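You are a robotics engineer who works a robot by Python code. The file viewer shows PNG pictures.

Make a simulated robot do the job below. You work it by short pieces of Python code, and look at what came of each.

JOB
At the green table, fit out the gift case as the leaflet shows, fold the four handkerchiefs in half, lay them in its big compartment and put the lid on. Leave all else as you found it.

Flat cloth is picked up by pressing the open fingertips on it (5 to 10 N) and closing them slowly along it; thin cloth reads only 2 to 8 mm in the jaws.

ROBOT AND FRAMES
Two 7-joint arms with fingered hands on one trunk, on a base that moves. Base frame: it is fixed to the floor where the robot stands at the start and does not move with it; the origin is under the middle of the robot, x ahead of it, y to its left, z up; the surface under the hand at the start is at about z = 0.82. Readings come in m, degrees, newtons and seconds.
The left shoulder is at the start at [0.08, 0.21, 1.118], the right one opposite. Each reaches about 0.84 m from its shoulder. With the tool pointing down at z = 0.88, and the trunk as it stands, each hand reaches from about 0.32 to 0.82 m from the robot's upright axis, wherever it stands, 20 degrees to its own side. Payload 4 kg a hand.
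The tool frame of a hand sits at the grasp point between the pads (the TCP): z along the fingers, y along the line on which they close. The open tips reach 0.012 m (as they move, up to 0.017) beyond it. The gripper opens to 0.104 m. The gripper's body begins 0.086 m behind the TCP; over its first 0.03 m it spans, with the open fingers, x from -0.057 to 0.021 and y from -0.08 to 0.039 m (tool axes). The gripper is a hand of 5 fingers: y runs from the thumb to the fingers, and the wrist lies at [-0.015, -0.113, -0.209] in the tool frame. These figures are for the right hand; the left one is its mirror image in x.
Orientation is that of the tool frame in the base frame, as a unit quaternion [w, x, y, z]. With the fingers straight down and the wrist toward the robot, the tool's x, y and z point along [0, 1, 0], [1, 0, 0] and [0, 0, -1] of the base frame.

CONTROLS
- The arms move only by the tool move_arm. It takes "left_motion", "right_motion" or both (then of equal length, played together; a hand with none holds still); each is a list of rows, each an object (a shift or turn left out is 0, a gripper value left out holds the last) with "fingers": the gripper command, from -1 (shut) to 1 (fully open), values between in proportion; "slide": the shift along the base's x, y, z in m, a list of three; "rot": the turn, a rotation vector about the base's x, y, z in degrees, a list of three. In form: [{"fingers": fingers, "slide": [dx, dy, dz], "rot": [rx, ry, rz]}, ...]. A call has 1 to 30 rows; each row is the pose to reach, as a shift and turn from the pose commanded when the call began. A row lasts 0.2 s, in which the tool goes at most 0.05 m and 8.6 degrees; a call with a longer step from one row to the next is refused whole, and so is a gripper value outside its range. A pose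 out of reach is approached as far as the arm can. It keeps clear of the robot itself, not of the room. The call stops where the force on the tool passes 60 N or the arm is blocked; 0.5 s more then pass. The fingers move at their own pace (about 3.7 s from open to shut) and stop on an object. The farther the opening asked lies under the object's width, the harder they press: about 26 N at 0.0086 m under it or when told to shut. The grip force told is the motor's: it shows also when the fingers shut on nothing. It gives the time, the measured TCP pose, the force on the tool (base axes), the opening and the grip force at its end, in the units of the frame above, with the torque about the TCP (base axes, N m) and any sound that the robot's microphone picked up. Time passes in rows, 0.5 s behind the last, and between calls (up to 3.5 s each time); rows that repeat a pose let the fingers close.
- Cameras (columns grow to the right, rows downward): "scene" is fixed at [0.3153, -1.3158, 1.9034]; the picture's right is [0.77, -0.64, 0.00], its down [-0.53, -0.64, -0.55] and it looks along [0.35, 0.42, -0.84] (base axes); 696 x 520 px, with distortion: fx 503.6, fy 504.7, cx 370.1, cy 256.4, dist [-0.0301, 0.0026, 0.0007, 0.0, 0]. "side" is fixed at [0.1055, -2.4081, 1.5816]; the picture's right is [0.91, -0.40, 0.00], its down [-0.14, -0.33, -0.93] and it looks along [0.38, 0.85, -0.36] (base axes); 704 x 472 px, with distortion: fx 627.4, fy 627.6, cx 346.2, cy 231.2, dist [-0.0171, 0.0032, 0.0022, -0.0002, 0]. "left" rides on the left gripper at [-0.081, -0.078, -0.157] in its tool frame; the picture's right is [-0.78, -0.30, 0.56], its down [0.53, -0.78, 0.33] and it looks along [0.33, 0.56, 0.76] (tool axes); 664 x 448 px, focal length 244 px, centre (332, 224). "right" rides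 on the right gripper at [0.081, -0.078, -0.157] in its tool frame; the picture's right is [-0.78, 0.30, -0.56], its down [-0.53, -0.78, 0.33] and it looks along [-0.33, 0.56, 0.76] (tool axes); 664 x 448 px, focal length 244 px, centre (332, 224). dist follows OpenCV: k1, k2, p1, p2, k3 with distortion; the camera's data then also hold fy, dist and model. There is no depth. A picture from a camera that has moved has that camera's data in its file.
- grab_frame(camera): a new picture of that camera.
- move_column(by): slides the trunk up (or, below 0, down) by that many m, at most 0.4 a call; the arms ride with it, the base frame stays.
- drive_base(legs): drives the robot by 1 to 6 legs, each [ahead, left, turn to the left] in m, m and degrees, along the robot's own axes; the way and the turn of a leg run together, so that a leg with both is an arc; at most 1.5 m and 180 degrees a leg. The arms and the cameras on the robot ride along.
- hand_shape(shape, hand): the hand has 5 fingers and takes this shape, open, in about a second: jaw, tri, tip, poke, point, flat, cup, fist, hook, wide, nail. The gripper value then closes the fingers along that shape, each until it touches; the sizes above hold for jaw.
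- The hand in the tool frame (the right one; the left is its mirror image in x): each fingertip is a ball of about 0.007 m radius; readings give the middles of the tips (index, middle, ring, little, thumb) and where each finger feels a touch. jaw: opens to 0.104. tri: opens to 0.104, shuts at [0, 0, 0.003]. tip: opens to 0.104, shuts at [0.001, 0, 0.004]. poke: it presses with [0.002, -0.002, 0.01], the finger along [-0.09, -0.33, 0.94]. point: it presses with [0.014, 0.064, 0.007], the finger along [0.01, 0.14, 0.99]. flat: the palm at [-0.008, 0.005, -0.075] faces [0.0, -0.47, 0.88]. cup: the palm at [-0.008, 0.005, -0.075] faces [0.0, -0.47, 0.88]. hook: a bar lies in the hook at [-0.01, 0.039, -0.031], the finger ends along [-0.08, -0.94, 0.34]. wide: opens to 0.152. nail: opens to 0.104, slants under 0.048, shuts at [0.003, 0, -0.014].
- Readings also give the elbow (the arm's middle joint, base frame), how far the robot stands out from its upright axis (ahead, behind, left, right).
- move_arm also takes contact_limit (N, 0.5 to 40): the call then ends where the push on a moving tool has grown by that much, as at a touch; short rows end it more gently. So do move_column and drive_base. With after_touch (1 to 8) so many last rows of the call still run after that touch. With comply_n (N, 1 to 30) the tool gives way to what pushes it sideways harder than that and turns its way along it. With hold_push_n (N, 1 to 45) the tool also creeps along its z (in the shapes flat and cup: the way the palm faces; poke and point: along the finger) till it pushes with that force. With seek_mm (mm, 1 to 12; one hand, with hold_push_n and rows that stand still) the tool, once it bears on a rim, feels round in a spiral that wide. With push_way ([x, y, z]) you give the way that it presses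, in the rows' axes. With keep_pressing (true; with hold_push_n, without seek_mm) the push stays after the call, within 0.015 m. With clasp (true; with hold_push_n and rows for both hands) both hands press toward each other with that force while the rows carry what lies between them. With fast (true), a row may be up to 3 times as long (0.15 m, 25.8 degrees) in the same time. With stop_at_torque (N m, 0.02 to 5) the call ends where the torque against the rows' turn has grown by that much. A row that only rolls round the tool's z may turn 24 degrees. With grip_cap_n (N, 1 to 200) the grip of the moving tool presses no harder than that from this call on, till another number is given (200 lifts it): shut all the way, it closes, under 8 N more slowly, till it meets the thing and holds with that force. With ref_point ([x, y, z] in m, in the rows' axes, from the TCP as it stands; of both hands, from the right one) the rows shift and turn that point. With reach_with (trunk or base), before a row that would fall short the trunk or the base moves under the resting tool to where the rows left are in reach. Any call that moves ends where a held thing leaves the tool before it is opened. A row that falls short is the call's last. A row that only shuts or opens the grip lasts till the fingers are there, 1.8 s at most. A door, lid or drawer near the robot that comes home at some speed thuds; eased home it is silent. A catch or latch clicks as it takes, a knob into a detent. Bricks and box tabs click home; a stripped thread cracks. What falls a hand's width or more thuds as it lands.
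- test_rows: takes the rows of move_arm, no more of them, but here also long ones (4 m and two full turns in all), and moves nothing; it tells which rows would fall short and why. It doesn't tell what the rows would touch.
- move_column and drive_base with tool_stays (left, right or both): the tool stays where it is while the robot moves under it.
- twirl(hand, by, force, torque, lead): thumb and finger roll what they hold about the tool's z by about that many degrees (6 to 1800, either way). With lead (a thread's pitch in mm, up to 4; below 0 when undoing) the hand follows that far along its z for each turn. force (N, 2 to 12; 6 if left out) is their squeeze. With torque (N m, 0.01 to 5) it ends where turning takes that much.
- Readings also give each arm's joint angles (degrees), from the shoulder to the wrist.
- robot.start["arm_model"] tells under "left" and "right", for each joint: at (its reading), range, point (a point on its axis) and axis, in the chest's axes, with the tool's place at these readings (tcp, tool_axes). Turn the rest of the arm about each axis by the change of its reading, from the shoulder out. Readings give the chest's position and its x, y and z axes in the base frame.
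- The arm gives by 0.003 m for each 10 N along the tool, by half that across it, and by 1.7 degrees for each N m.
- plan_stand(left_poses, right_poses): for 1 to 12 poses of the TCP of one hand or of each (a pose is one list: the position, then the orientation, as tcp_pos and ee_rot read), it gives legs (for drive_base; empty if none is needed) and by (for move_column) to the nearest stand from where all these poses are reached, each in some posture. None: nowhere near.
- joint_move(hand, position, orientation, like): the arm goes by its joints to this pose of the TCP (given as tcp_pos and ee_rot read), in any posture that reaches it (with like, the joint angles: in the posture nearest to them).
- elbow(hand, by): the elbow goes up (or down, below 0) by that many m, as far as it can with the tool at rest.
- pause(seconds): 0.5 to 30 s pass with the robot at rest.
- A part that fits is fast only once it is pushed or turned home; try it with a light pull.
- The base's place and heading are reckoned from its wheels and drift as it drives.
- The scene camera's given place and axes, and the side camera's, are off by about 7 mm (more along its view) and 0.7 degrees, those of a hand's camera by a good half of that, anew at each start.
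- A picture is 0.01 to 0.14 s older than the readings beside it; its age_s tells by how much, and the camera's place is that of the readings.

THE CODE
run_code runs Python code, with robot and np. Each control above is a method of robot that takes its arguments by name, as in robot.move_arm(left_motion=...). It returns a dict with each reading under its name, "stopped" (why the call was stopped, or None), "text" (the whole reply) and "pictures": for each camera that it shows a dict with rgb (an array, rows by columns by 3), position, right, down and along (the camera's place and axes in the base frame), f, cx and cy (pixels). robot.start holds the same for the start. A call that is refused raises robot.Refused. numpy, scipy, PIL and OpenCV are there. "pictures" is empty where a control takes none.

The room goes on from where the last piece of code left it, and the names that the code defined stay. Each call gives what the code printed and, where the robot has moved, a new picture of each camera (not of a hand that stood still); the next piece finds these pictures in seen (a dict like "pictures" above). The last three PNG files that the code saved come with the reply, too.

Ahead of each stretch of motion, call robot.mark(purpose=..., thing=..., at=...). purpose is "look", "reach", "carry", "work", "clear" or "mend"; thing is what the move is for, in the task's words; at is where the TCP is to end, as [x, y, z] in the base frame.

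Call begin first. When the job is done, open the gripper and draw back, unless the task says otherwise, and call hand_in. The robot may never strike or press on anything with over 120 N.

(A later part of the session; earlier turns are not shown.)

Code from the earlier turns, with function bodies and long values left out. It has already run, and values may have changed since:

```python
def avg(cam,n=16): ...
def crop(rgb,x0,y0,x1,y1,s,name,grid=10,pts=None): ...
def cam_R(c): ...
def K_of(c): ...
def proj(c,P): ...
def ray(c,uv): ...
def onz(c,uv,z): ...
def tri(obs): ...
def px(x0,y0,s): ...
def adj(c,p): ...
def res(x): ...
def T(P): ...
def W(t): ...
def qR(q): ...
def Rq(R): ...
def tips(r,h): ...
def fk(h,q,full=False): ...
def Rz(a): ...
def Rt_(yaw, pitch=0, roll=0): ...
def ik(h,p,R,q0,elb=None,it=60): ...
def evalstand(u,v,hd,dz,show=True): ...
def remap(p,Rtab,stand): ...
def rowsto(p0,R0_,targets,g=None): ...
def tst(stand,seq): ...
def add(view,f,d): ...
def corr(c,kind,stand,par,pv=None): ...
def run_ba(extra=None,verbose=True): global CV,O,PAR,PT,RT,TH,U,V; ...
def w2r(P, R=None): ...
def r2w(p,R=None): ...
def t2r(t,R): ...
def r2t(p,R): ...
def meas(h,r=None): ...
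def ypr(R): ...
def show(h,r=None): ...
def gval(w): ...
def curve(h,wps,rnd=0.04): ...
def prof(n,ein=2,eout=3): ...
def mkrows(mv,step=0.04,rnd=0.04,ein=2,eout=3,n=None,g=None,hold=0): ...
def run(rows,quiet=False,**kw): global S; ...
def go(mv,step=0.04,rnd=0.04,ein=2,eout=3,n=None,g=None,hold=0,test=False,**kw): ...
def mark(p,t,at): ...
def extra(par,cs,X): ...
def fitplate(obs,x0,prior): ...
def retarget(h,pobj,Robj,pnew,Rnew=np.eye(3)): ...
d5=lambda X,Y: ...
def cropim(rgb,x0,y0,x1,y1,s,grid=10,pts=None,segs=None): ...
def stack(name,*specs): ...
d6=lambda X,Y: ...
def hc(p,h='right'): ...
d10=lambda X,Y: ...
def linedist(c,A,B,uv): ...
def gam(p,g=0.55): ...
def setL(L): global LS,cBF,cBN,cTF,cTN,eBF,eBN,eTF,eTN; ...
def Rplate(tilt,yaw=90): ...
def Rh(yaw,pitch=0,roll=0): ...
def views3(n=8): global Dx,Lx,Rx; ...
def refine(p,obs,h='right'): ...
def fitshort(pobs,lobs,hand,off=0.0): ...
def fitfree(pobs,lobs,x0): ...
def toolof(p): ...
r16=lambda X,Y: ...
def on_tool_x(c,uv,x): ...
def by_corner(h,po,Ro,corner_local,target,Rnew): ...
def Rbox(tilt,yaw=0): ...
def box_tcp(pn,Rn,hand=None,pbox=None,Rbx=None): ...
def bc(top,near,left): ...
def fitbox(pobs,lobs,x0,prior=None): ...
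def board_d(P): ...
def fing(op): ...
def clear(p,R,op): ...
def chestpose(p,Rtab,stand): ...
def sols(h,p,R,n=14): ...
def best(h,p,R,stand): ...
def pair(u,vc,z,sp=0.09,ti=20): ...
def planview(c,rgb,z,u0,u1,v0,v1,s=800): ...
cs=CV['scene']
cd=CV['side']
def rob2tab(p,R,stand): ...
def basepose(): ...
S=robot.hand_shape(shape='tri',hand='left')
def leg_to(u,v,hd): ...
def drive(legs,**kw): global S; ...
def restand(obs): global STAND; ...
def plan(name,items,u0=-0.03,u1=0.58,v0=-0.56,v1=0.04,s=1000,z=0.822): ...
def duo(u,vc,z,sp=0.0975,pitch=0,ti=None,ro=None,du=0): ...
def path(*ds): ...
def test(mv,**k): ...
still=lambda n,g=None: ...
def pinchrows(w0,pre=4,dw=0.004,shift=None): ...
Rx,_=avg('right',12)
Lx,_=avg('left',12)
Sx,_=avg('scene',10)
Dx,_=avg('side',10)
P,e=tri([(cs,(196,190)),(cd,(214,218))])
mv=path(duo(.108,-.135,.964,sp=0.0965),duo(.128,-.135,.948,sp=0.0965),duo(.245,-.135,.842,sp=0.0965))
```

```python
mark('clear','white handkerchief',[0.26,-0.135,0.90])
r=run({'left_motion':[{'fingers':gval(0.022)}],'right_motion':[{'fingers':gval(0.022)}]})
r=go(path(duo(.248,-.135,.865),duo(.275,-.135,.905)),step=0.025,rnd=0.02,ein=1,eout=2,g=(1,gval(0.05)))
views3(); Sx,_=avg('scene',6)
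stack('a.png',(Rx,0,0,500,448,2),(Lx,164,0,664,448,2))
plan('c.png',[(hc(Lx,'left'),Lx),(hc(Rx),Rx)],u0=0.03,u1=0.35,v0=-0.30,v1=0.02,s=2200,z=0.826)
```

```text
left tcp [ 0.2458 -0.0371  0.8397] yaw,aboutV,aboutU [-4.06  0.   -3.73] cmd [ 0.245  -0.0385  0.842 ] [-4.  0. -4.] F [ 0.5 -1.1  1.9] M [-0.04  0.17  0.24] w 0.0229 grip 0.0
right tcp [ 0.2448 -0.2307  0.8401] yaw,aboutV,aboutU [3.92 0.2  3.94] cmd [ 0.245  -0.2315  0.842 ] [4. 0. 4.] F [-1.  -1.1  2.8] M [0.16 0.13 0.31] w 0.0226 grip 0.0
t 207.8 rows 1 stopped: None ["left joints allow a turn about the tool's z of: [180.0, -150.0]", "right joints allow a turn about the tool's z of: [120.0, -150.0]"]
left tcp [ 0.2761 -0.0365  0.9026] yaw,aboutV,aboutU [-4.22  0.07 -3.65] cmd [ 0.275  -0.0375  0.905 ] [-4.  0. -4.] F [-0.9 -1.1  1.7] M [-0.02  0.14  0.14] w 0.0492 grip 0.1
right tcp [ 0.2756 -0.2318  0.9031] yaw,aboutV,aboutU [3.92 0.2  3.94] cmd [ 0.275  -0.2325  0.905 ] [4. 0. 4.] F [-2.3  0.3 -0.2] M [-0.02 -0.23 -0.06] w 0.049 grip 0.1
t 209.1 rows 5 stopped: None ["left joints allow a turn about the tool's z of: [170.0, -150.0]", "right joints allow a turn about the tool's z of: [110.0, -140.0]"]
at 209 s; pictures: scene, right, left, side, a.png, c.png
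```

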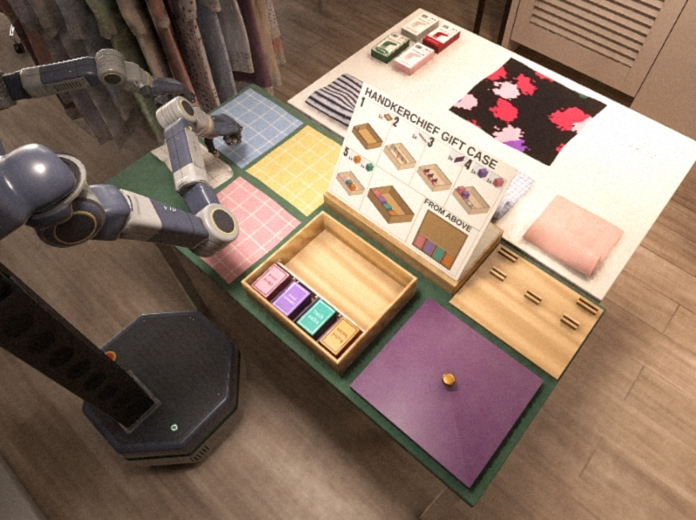

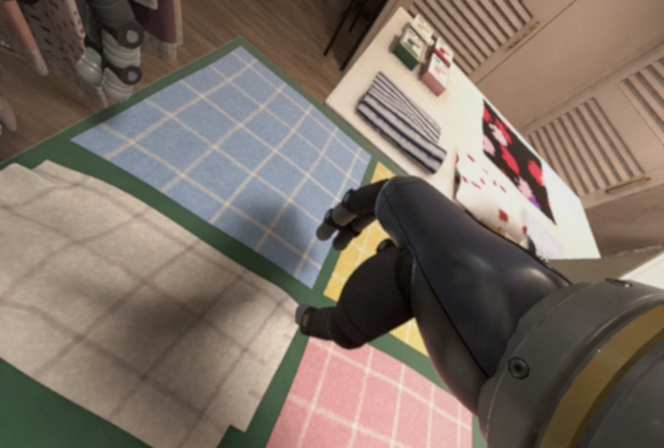

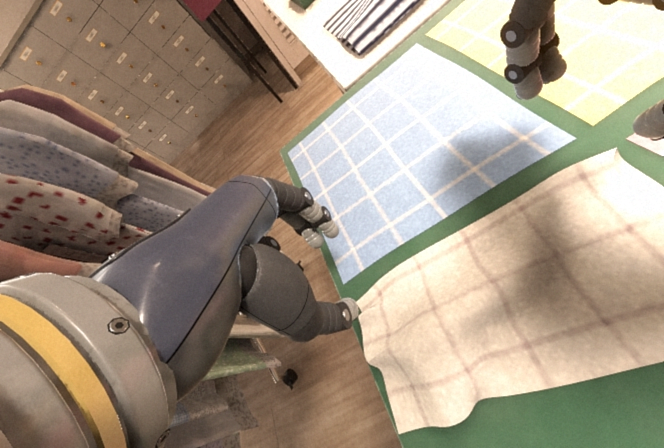

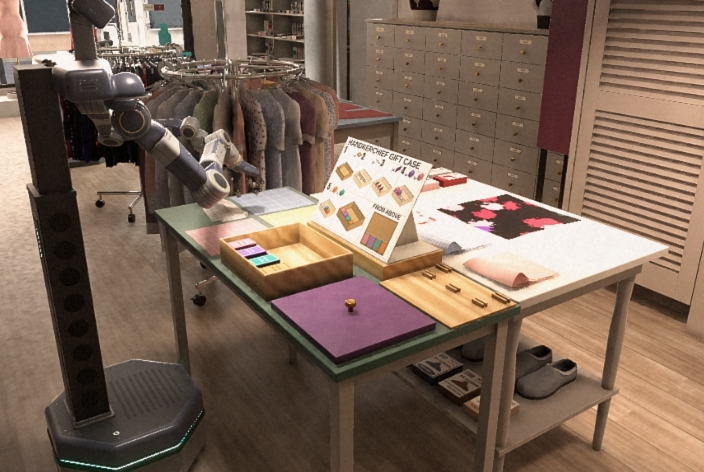

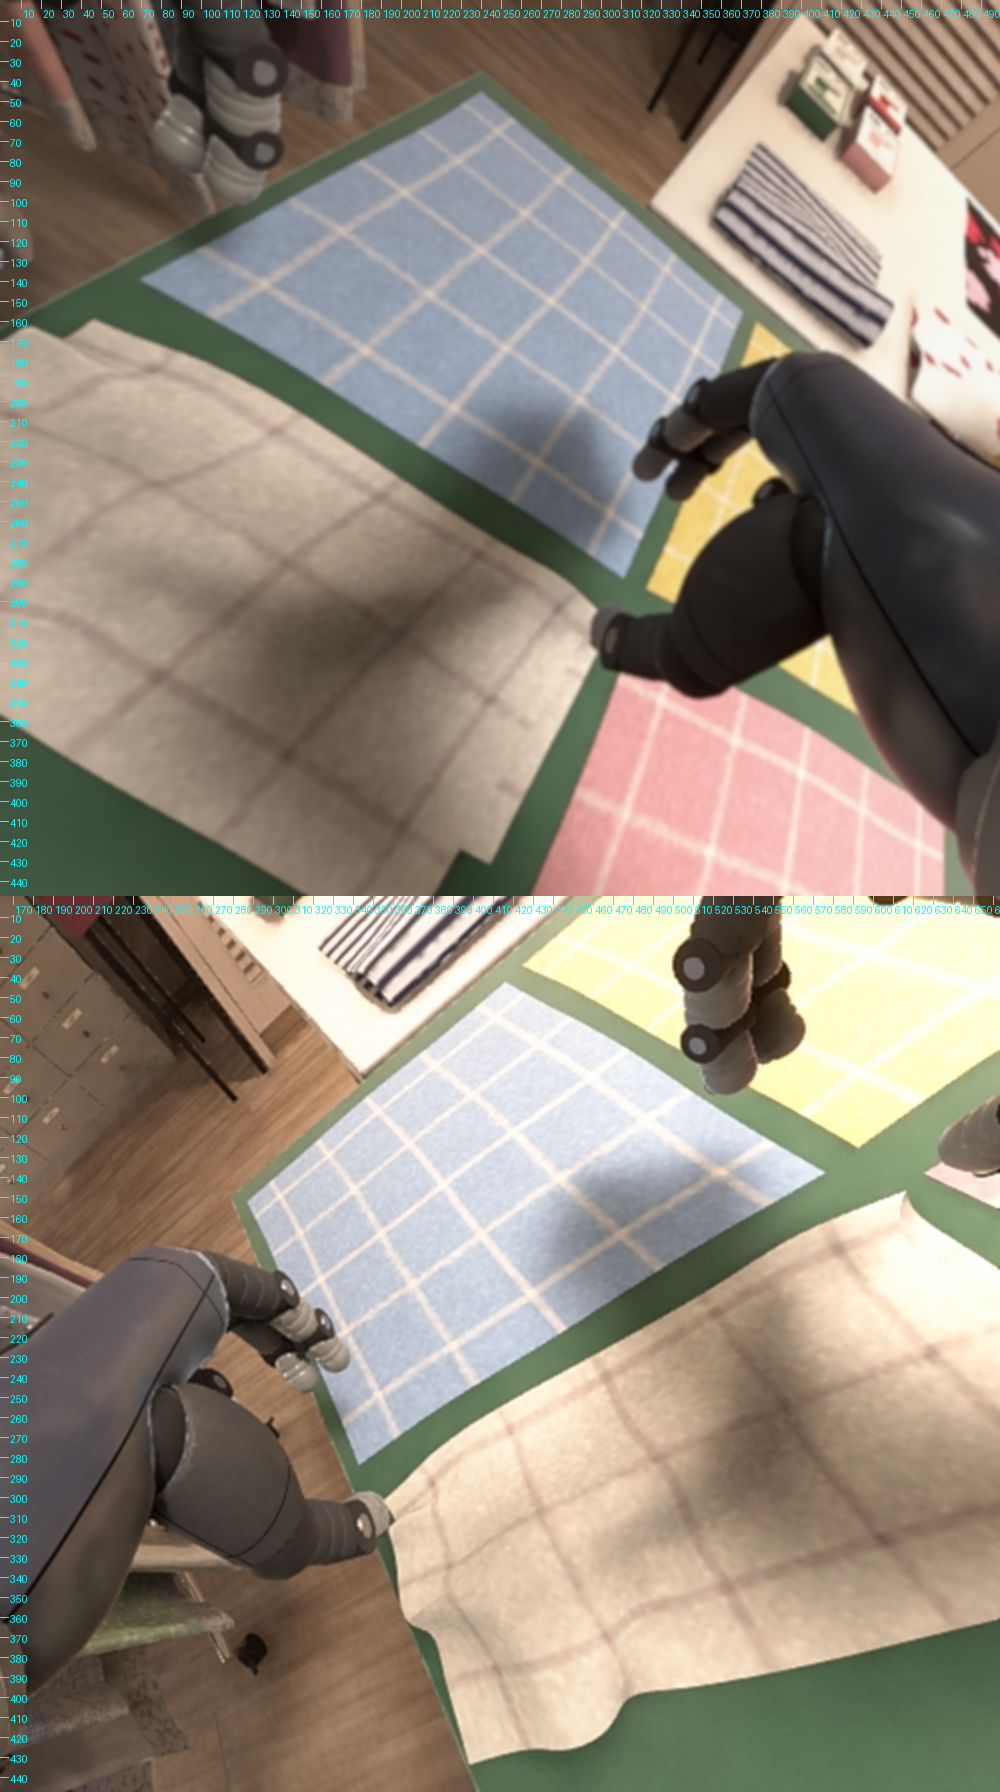

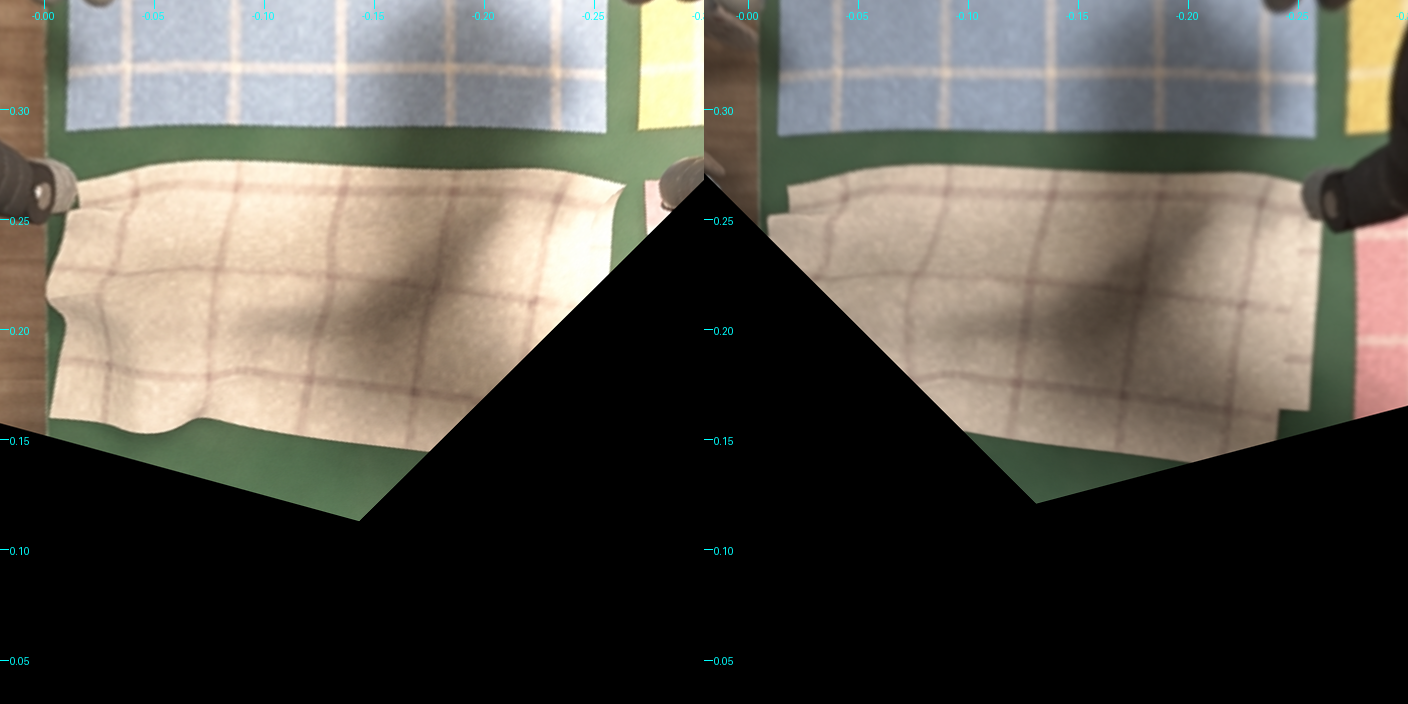

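```python
def pinch(pre=4,N=8):
    rows=[{'slide':[0.,0.,0.]}]*pre+[{'slide':[0.,0.,0.],'fingers':-1}]*2
    r=run({'left_motion':rows,'right_motion':rows},hold_push_n=N,grip_cap_n=14)
    print(np.array(S['left_fingertips'])[[0,1,4]].round(4).tolist(),np.array(S['right_fingertips'])[[0,1,4]].round(4).tolist()); return r
def look(u0=None,vc=None,z=0.826):
    views3(); stack('a.png',(Rx,0,0,500,448,2),(Lx,164,0,664,448,2))
    if u0 is not None: plan('c.png',[(hc(Lx,'left'),Lx),(hc(Rx),Rx)],u0=u0,u1=u0+0.32,v0=vc-0.16,v1=vc+0.16,s=2200,z=z)
mv=path(duo(.40,-.1345,.895),duo(.416,-.1345,.865),duo(.416,-.1345,.8365))
assert test(mv,step=0.03,rnd=0.02)
mark('reach','blue handkerchief',[0.416,-0.1345,0.834])
r=go(mv,step=0.03,rnd=0.02,ein=2,eout=3)
mark('work','blue handkerchief',[0.416,-0.1345,0.831])
r=pinch()
look(0.26,-0.135)
```

```text
['every row is in reach']
left tcp [ 0.4169 -0.0362  0.8342] yaw,aboutV,aboutU [-4.22 -0.   -3.73] cmd [ 0.416  -0.037   0.8365] [-4.  0. -4.] F [ 2.1 -1.5  2.9] M [0.21 0.52 0.34] w 0.0493 grip 0.2
right tcp [ 0.4166 -0.2314  0.834 ] yaw,aboutV,aboutU [3.92 0.2  3.94] cmd [ 0.416  -0.232   0.8365] [4. 0. 4.] F [-0.7 -1.7  2.9] M [0.31 0.26 0.29] w 0.049 grip 0.1
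t 211.5 rows 9 stopped: None ["left joints allow a turn about the tool's z of: [50.0, -80.0]", "right joints allow a turn about the tool's z of: [40.0, -50.0]"]
left tcp [ 0.4172 -0.0368  0.8307] yaw,aboutV,aboutU [-4.22 -0.08 -3.82] cmd [ 0.4172 -0.0368  0.8307] [-4.22 -0.08 -3.82] F [ 0.3 -1.3  2.5] M [0.16 0.22 0.24] w 0.0037 grip 13.8
right tcp [ 0.4171 -0.2301  0.8331] yaw,aboutV,aboutU [ 3.91 -0.05  3.99] cmd [ 0.4171 -0.2301  0.8331] [ 3.91 -0.05  3.99] F [-2.  -3.5  3.8] M [0.66 0.17 0.3 ] w 0.006 grip 3.1
t 215.4 rows 6 stopped: stopped in row 5 (left hand): the held thing left the tool; the commanded pose is now the measured one ["left joints allow a turn about the tool's z of: [50.0, -80.0]", "right joints allow a turn about the tool's z of: [40.0, -50.0]", 'stopped in row 5 (left hand): the held thing left the tool; the commanded pose is now the measured one']
[[-0.0076, -0.0034, 0.0023], [0.009, 0.0035, 0.0002], [0.0013, -0.0086, -0.0001]] [[0.0089, 0.0017, 0.0039], [-0.009, 0.0329, 0.0035], [-0.0016, -0.0064, 0.003]]
at 215 s; pictures: scene, right, left, side, a.png, c.png
```

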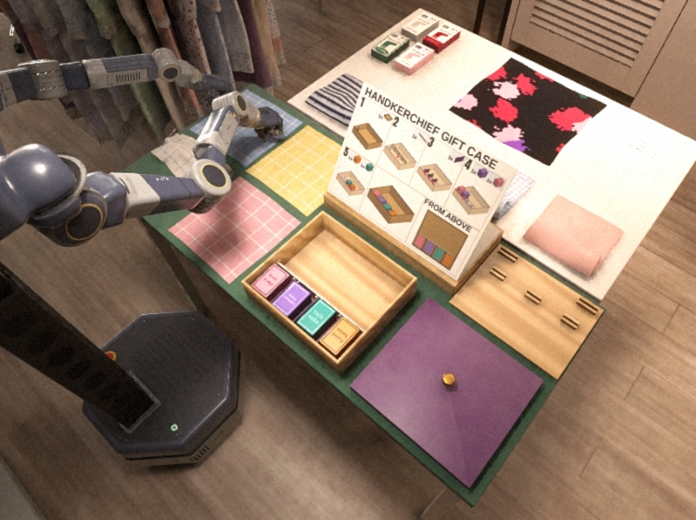

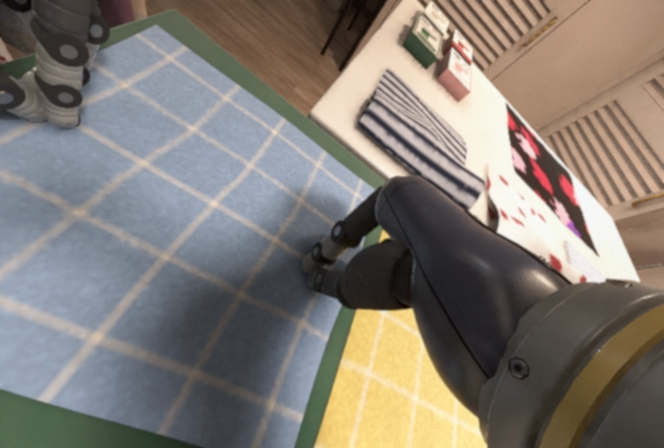

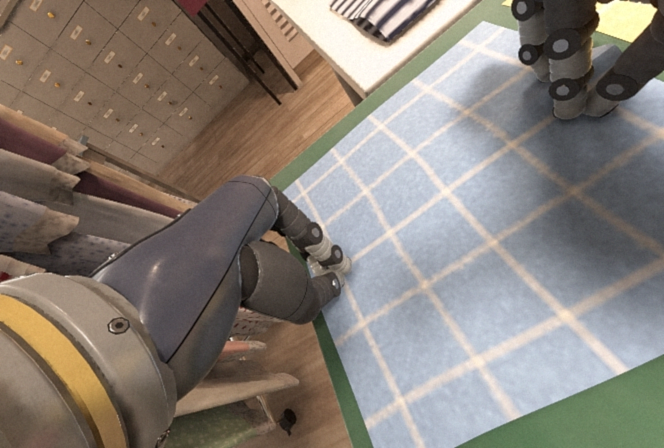

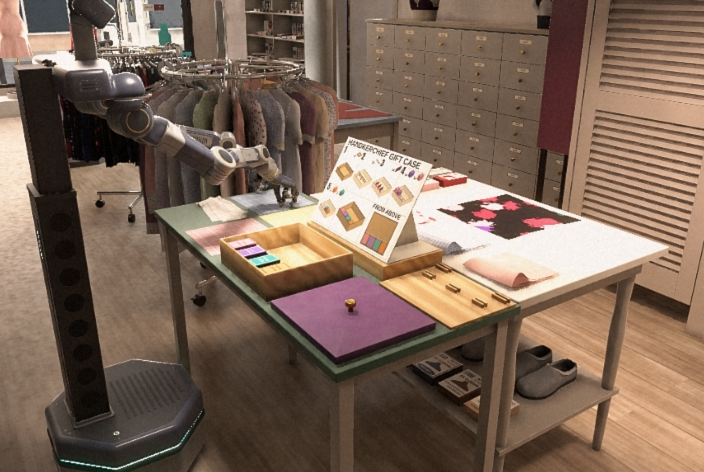

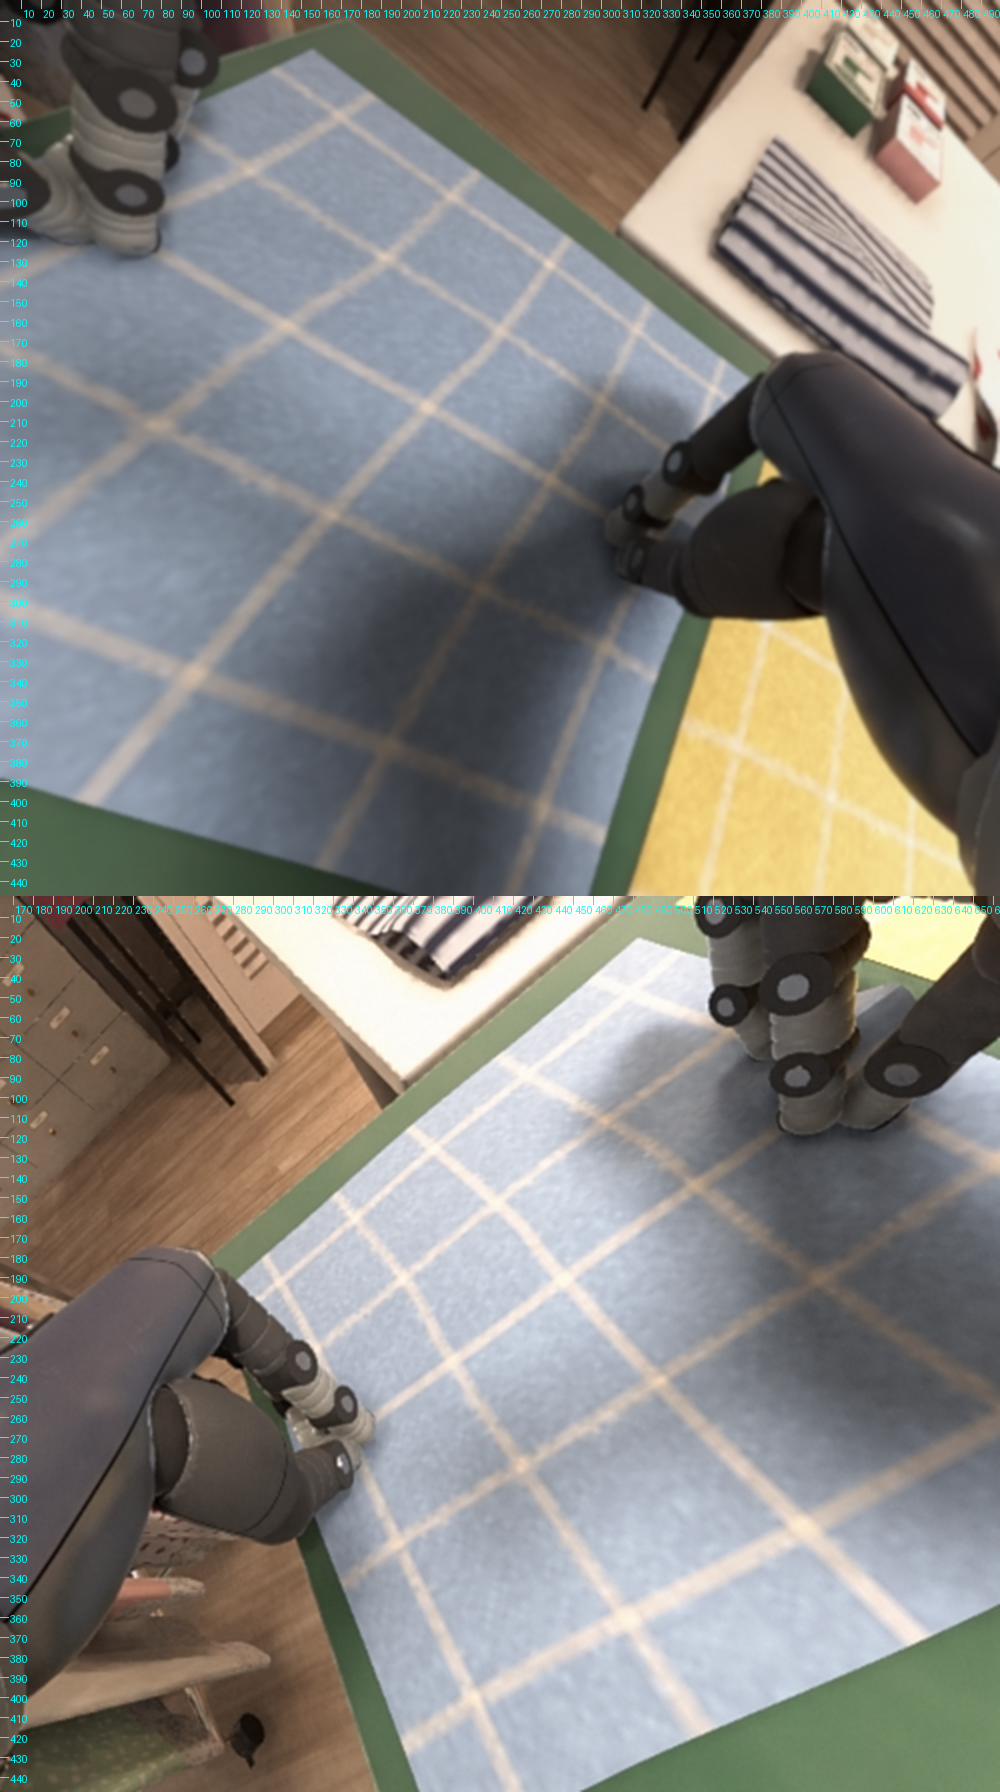

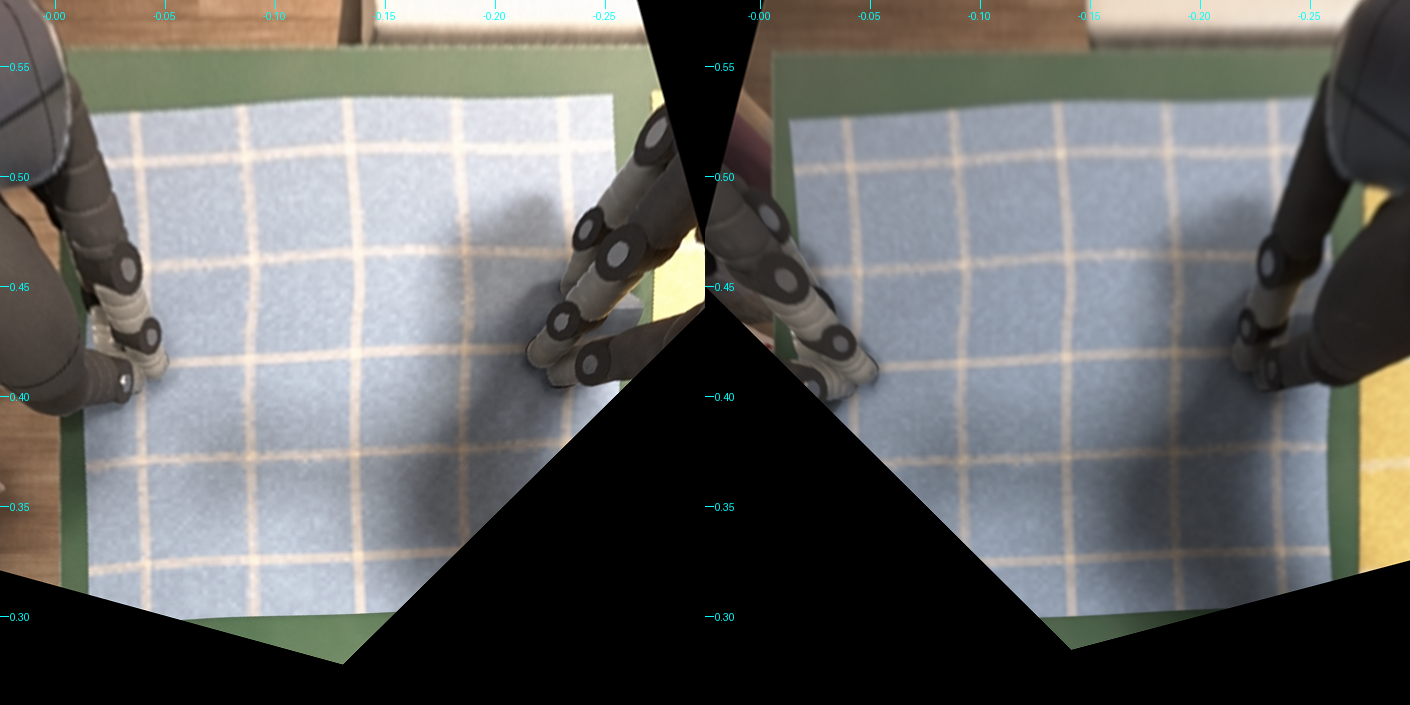

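```python
RO=2.5
mark('mend','blue handkerchief',[0.417,-0.1345,0.846])
rows=mkrows(path(duo(.417,-.1345,.848,sp=0.098)),n=3,ein=0,eout=1,g=gval(0.08),hold=9)
r=run(rows)
look(0.26,-0.135,z=0.822)
```

```text
left tcp [ 0.4178 -0.0362  0.848 ] yaw,aboutV,aboutU [-4.22 -0.13 -2.68] cmd [ 0.417  -0.0365  0.848 ] [-4.   0.  -2.5] F [ 0.3 -1.1  1.4] M [0.15 0.19 0.23] w 0.0811 grip 0.0
right tcp [ 0.4175 -0.2329  0.8471] yaw,aboutV,aboutU [ 3.91 -0.24  2.83] cmd [ 0.417  -0.2325  0.848 ] [4.  0.  2.5] F [-0.2 -0.8  1.5] M [0.25 0.17 0.02] w 0.0801 grip 0.1
t 218.1 rows 12 stopped: None ["left joints allow a turn about the tool's z of: [50.0, -80.0]", "right joints allow a turn about the tool's z of: [40.0, -50.0]"]
at 218 s; pictures: scene, right, left, side, a.png, c.png
```

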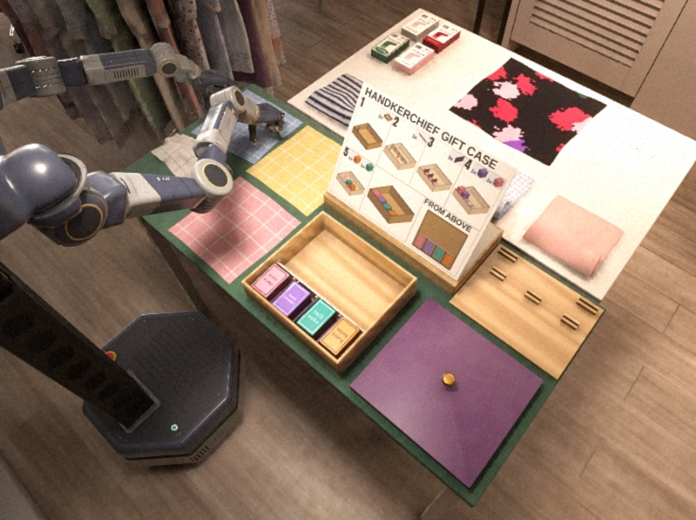

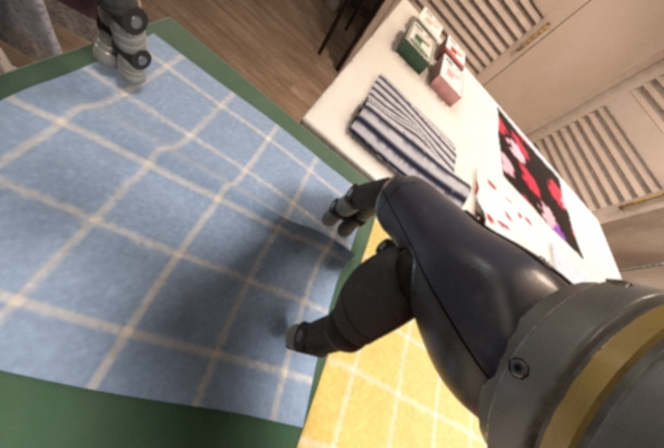

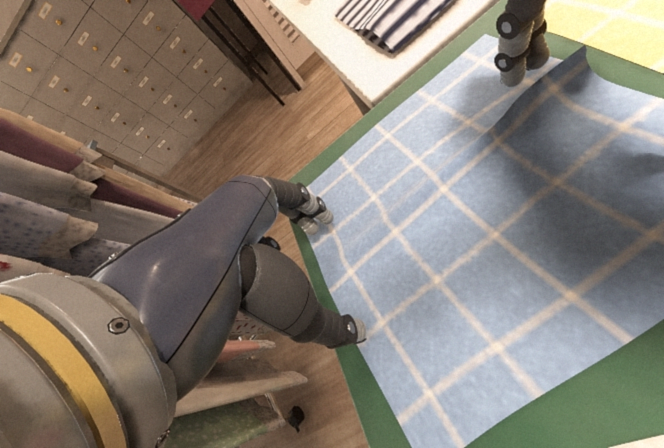

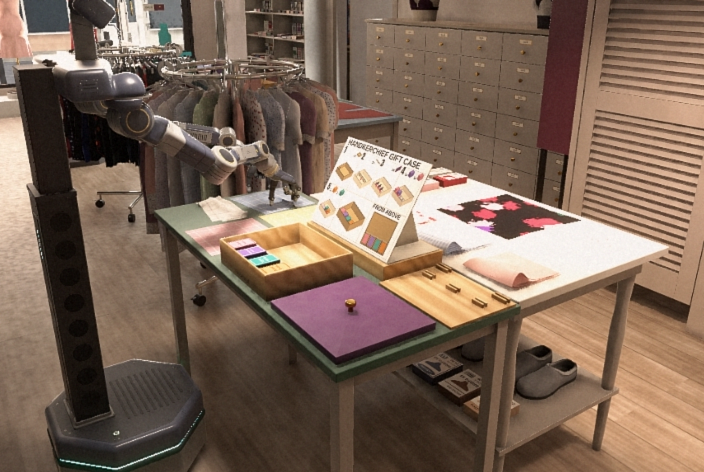

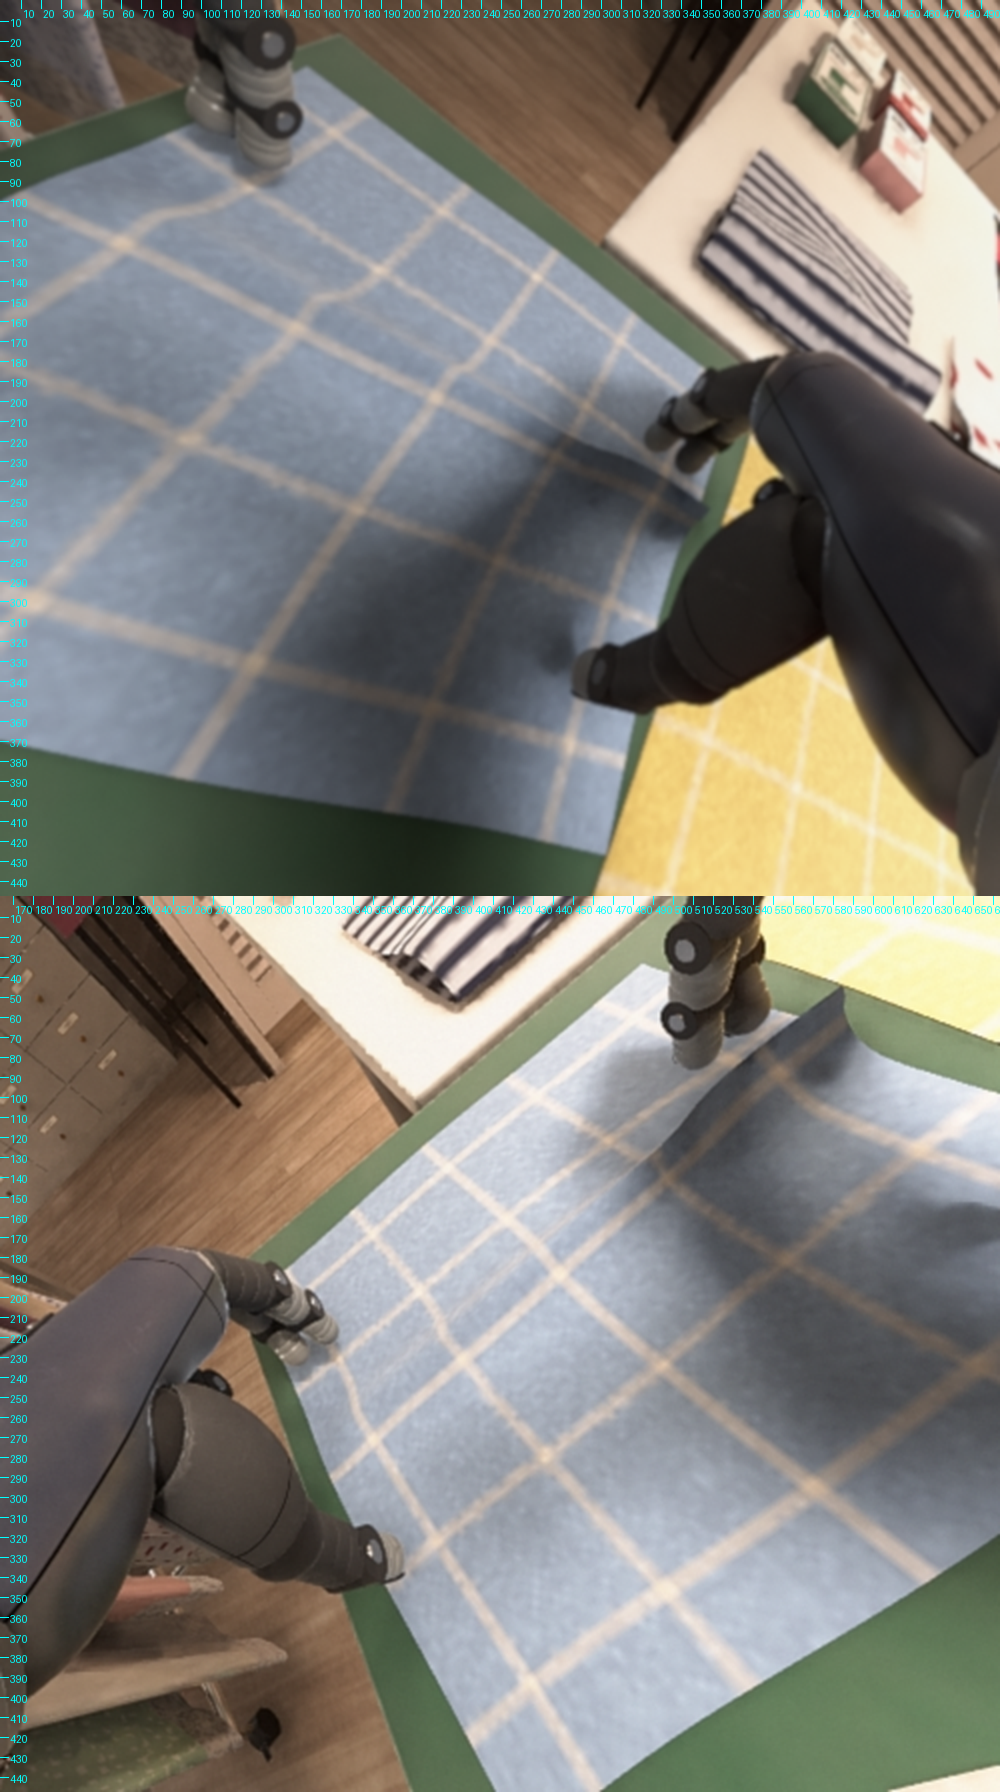

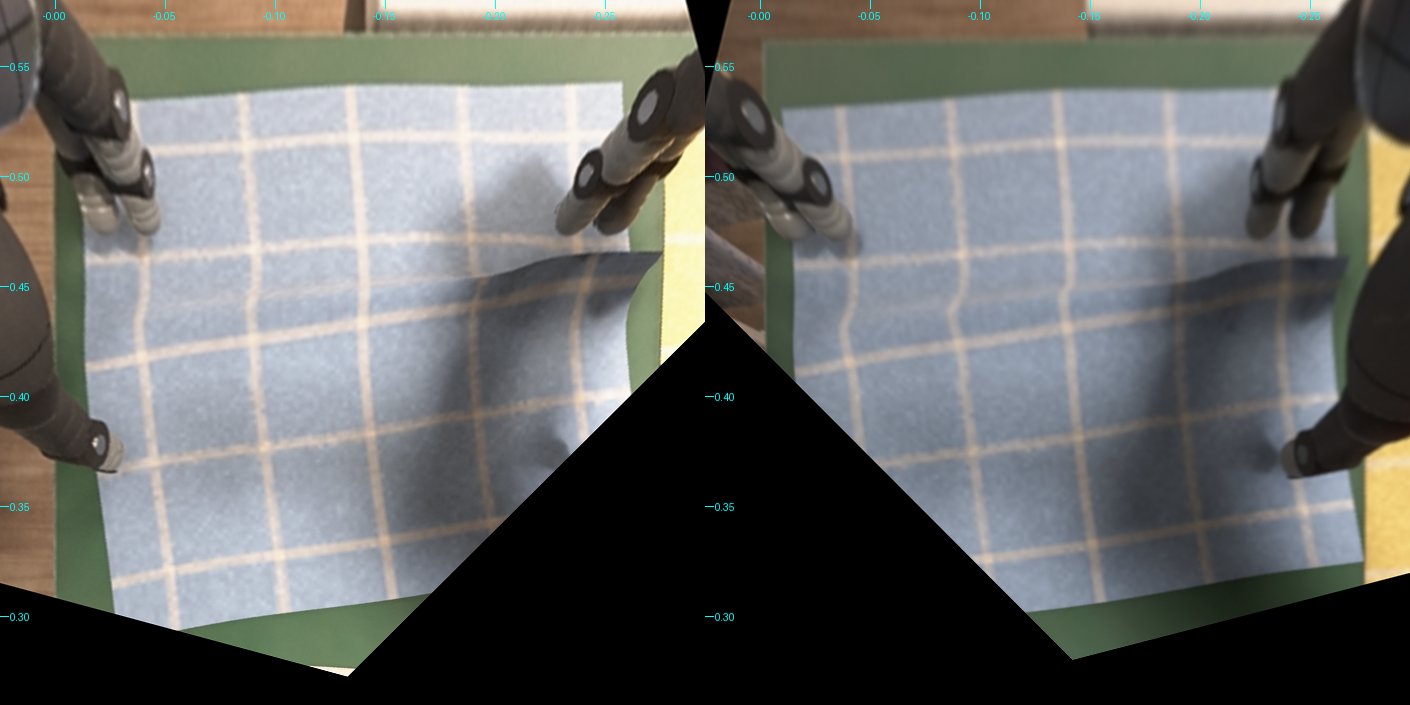

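```python
Lx,_=avg('left',16); Rx,_=avg('right',16); Sx,_=avg('scene',10); Dx,_=avg('side',10)
stack('a.png',(Lx,460,20,664,200,6),(gam(Rx,0.6),250,190,400,310,6))
stack('b.png',(Sx,120,120,200,190,12),(Dx,190,180,310,235,9))
```

```text
at 218 s; pictures: a.png, b.png
```

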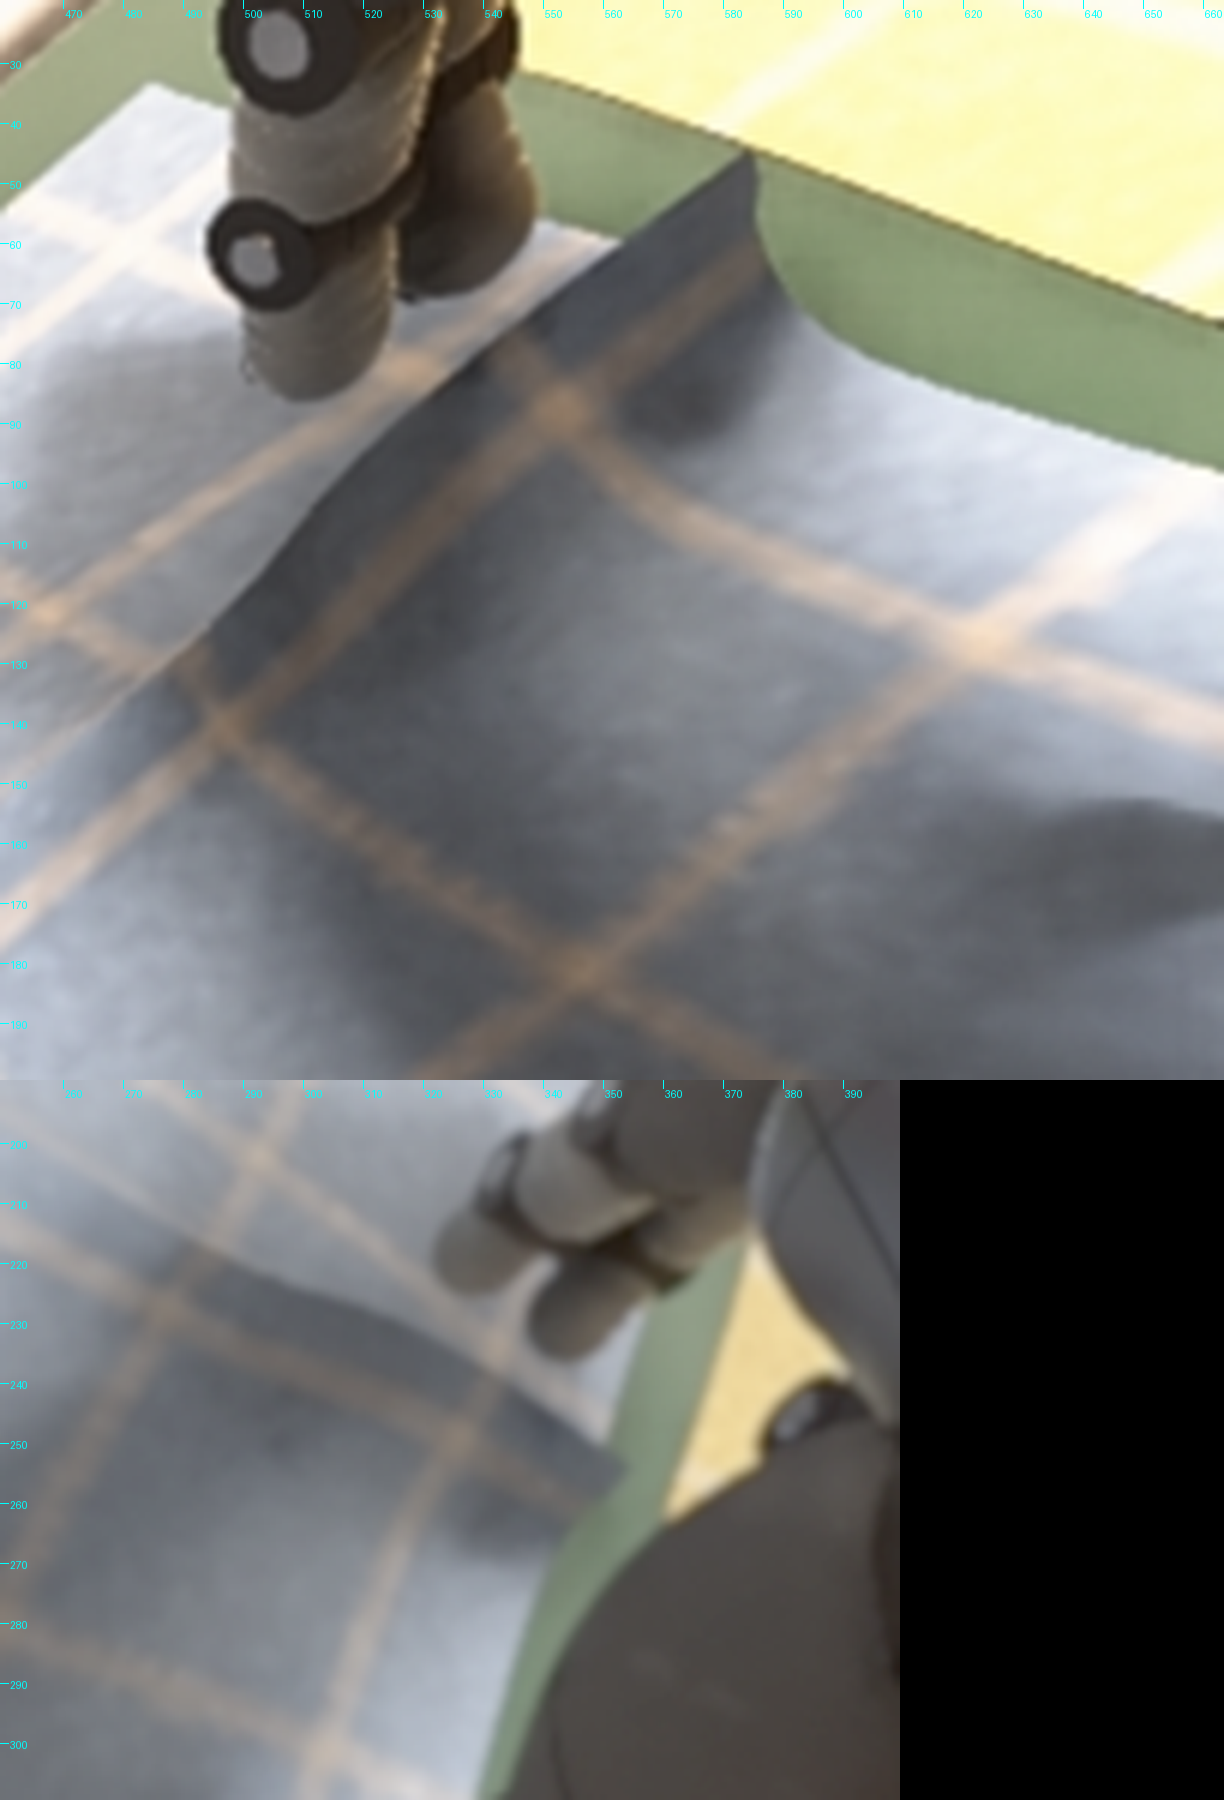

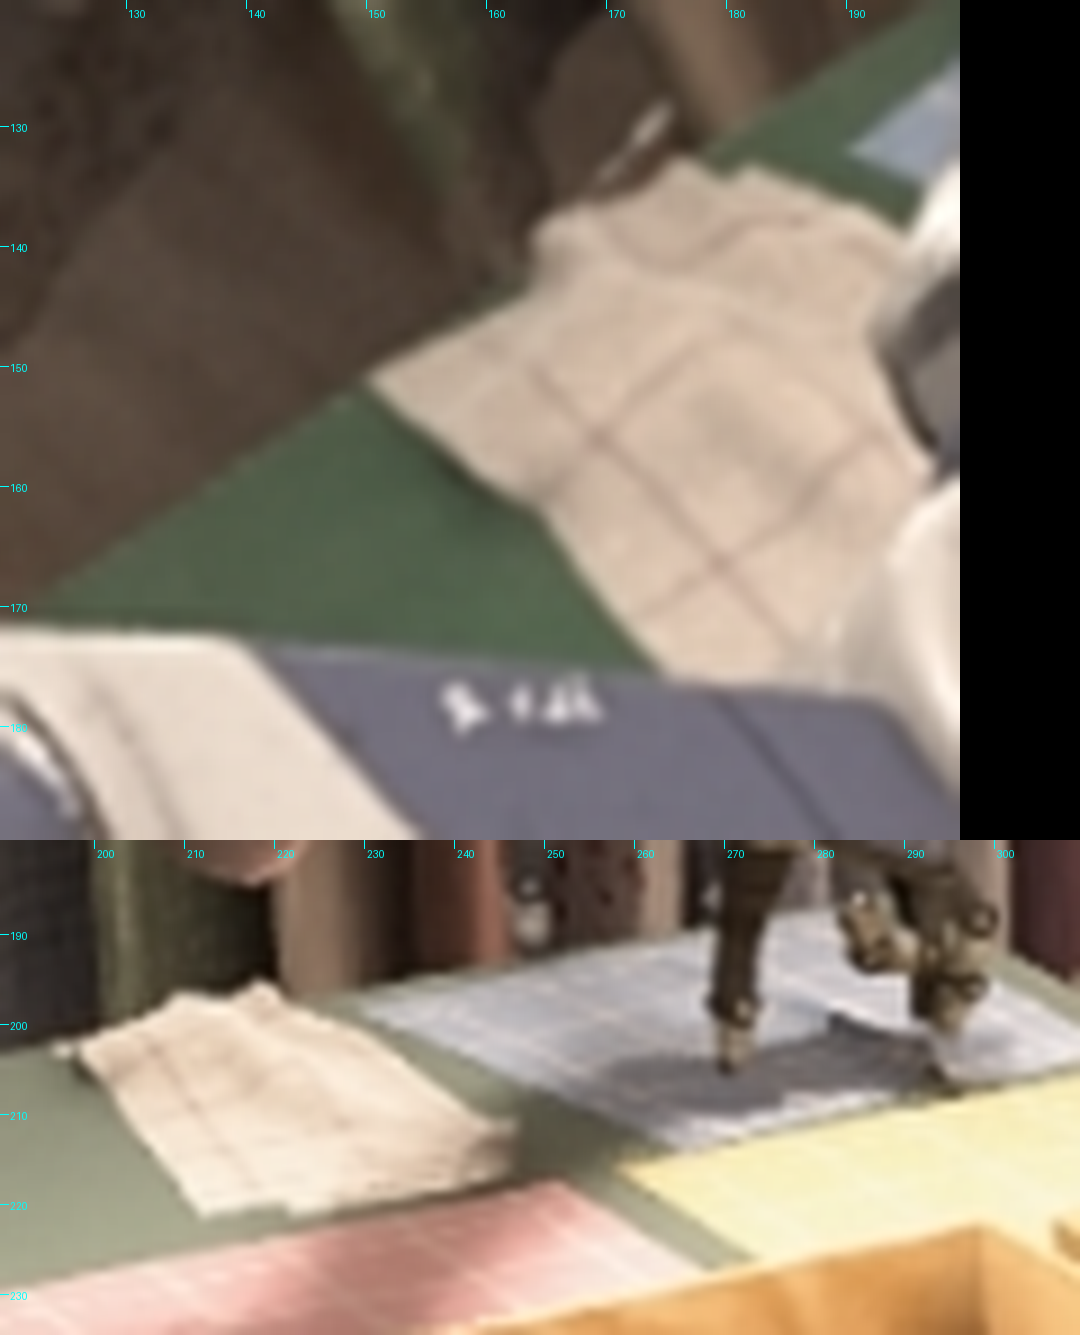

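```python
d=duo(.430,-.136,.8355,sp=0.097,du=-0.009)
mark('mend','blue handkerchief',[0.43,-0.136,0.831])
rows=mkrows(path(d),n=5,ein=0,eout=2,g={'left':gval(0.076),'right':gval(0.056)})
for k in rows:   # sideways first, then down
    L=rows[k][-1]['slide']
    for i,rw in enumerate(rows[k]): rw['slide']=[L[0]*min(1,(i+1)/3),L[1]*min(1,(i+1)/3),L[2]*[0,0.1,0.4,0.8,1][i]]
r=run(rows)
r=run(still(6),hold_push_n=10.5,grip_cap_n=24)
print(S.get('left_mean force'),S.get('right_mean force'))
print(np.array(S['left_fingertips'])[[0,1,4]].round(4).tolist(),np.array(S['right_fingertips'])[[0,1,4]].round(4).tolist())
```

```text
left tcp [ 0.4223 -0.0393  0.8357] yaw,aboutV,aboutU [-4.3  -0.13 -2.68] cmd [ 0.421  -0.039   0.8355] [-4.   0.  -2.5] F [ 1.2 -1.4  2.4] M [0.22 0.33 0.4 ] w 0.0765 grip 0.0
right tcp [ 0.4398 -0.2336  0.835 ] yaw,aboutV,aboutU [ 3.91 -0.08  2.85] cmd [ 0.439  -0.233   0.8355] [4.  0.  2.5] F [-1.2 -0.6  2.3] M [0.17 0.06 0.19] w 0.0555 grip 0.0
t 219.5 rows 5 stopped: None ["left joints allow a turn about the tool's z of: [50.0, -80.0]", "right joints allow a turn about the tool's z of: [20.0, -30.0]"]
left tcp [ 0.4221 -0.0393  0.8326] yaw,aboutV,aboutU [-4.29 -0.79 -2.55] cmd [ 0.4221 -0.0393  0.8326] [-4.29 -0.79 -2.55] F [-0.7  0.2 10.9] M [0.17 0.06 0.21] w 0.0751 grip 0.1
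right tcp [ 0.4406 -0.2336  0.8323] yaw,aboutV,aboutU [ 3.65 -0.61  2.54] cmd [ 0.4406 -0.2336  0.8323] [ 3.65 -0.61  2.54] F [-2.  -2.4 11.1] M [ 0.07 -0.    0.13] w 0.0564 grip 0.1
t 221.2 rows 6 stopped: None ['left_touch: [-, [0.0129, 0.045, 0.0122], -, -, -]', "left joints allow a turn about the tool's z of: [50.0, -80.0]", "right joints allow a turn about the tool's z of: [20.0, -20.0]"]
[0.08, -0.13, 7.51] [-0.61, -2.79, 7.7]
[[-0.0084, 0.045, 0.0043], [0.0089, 0.0444, 0.0048], [0.0001, -0.0462, 0.003]] [[0.0096, 0.0353, 0.0037], [-0.0092, 0.0346, 0.0031], [0.0001, -0.0375, 0.0034]]
at 221 s; pictures: scene, right, left, side
```

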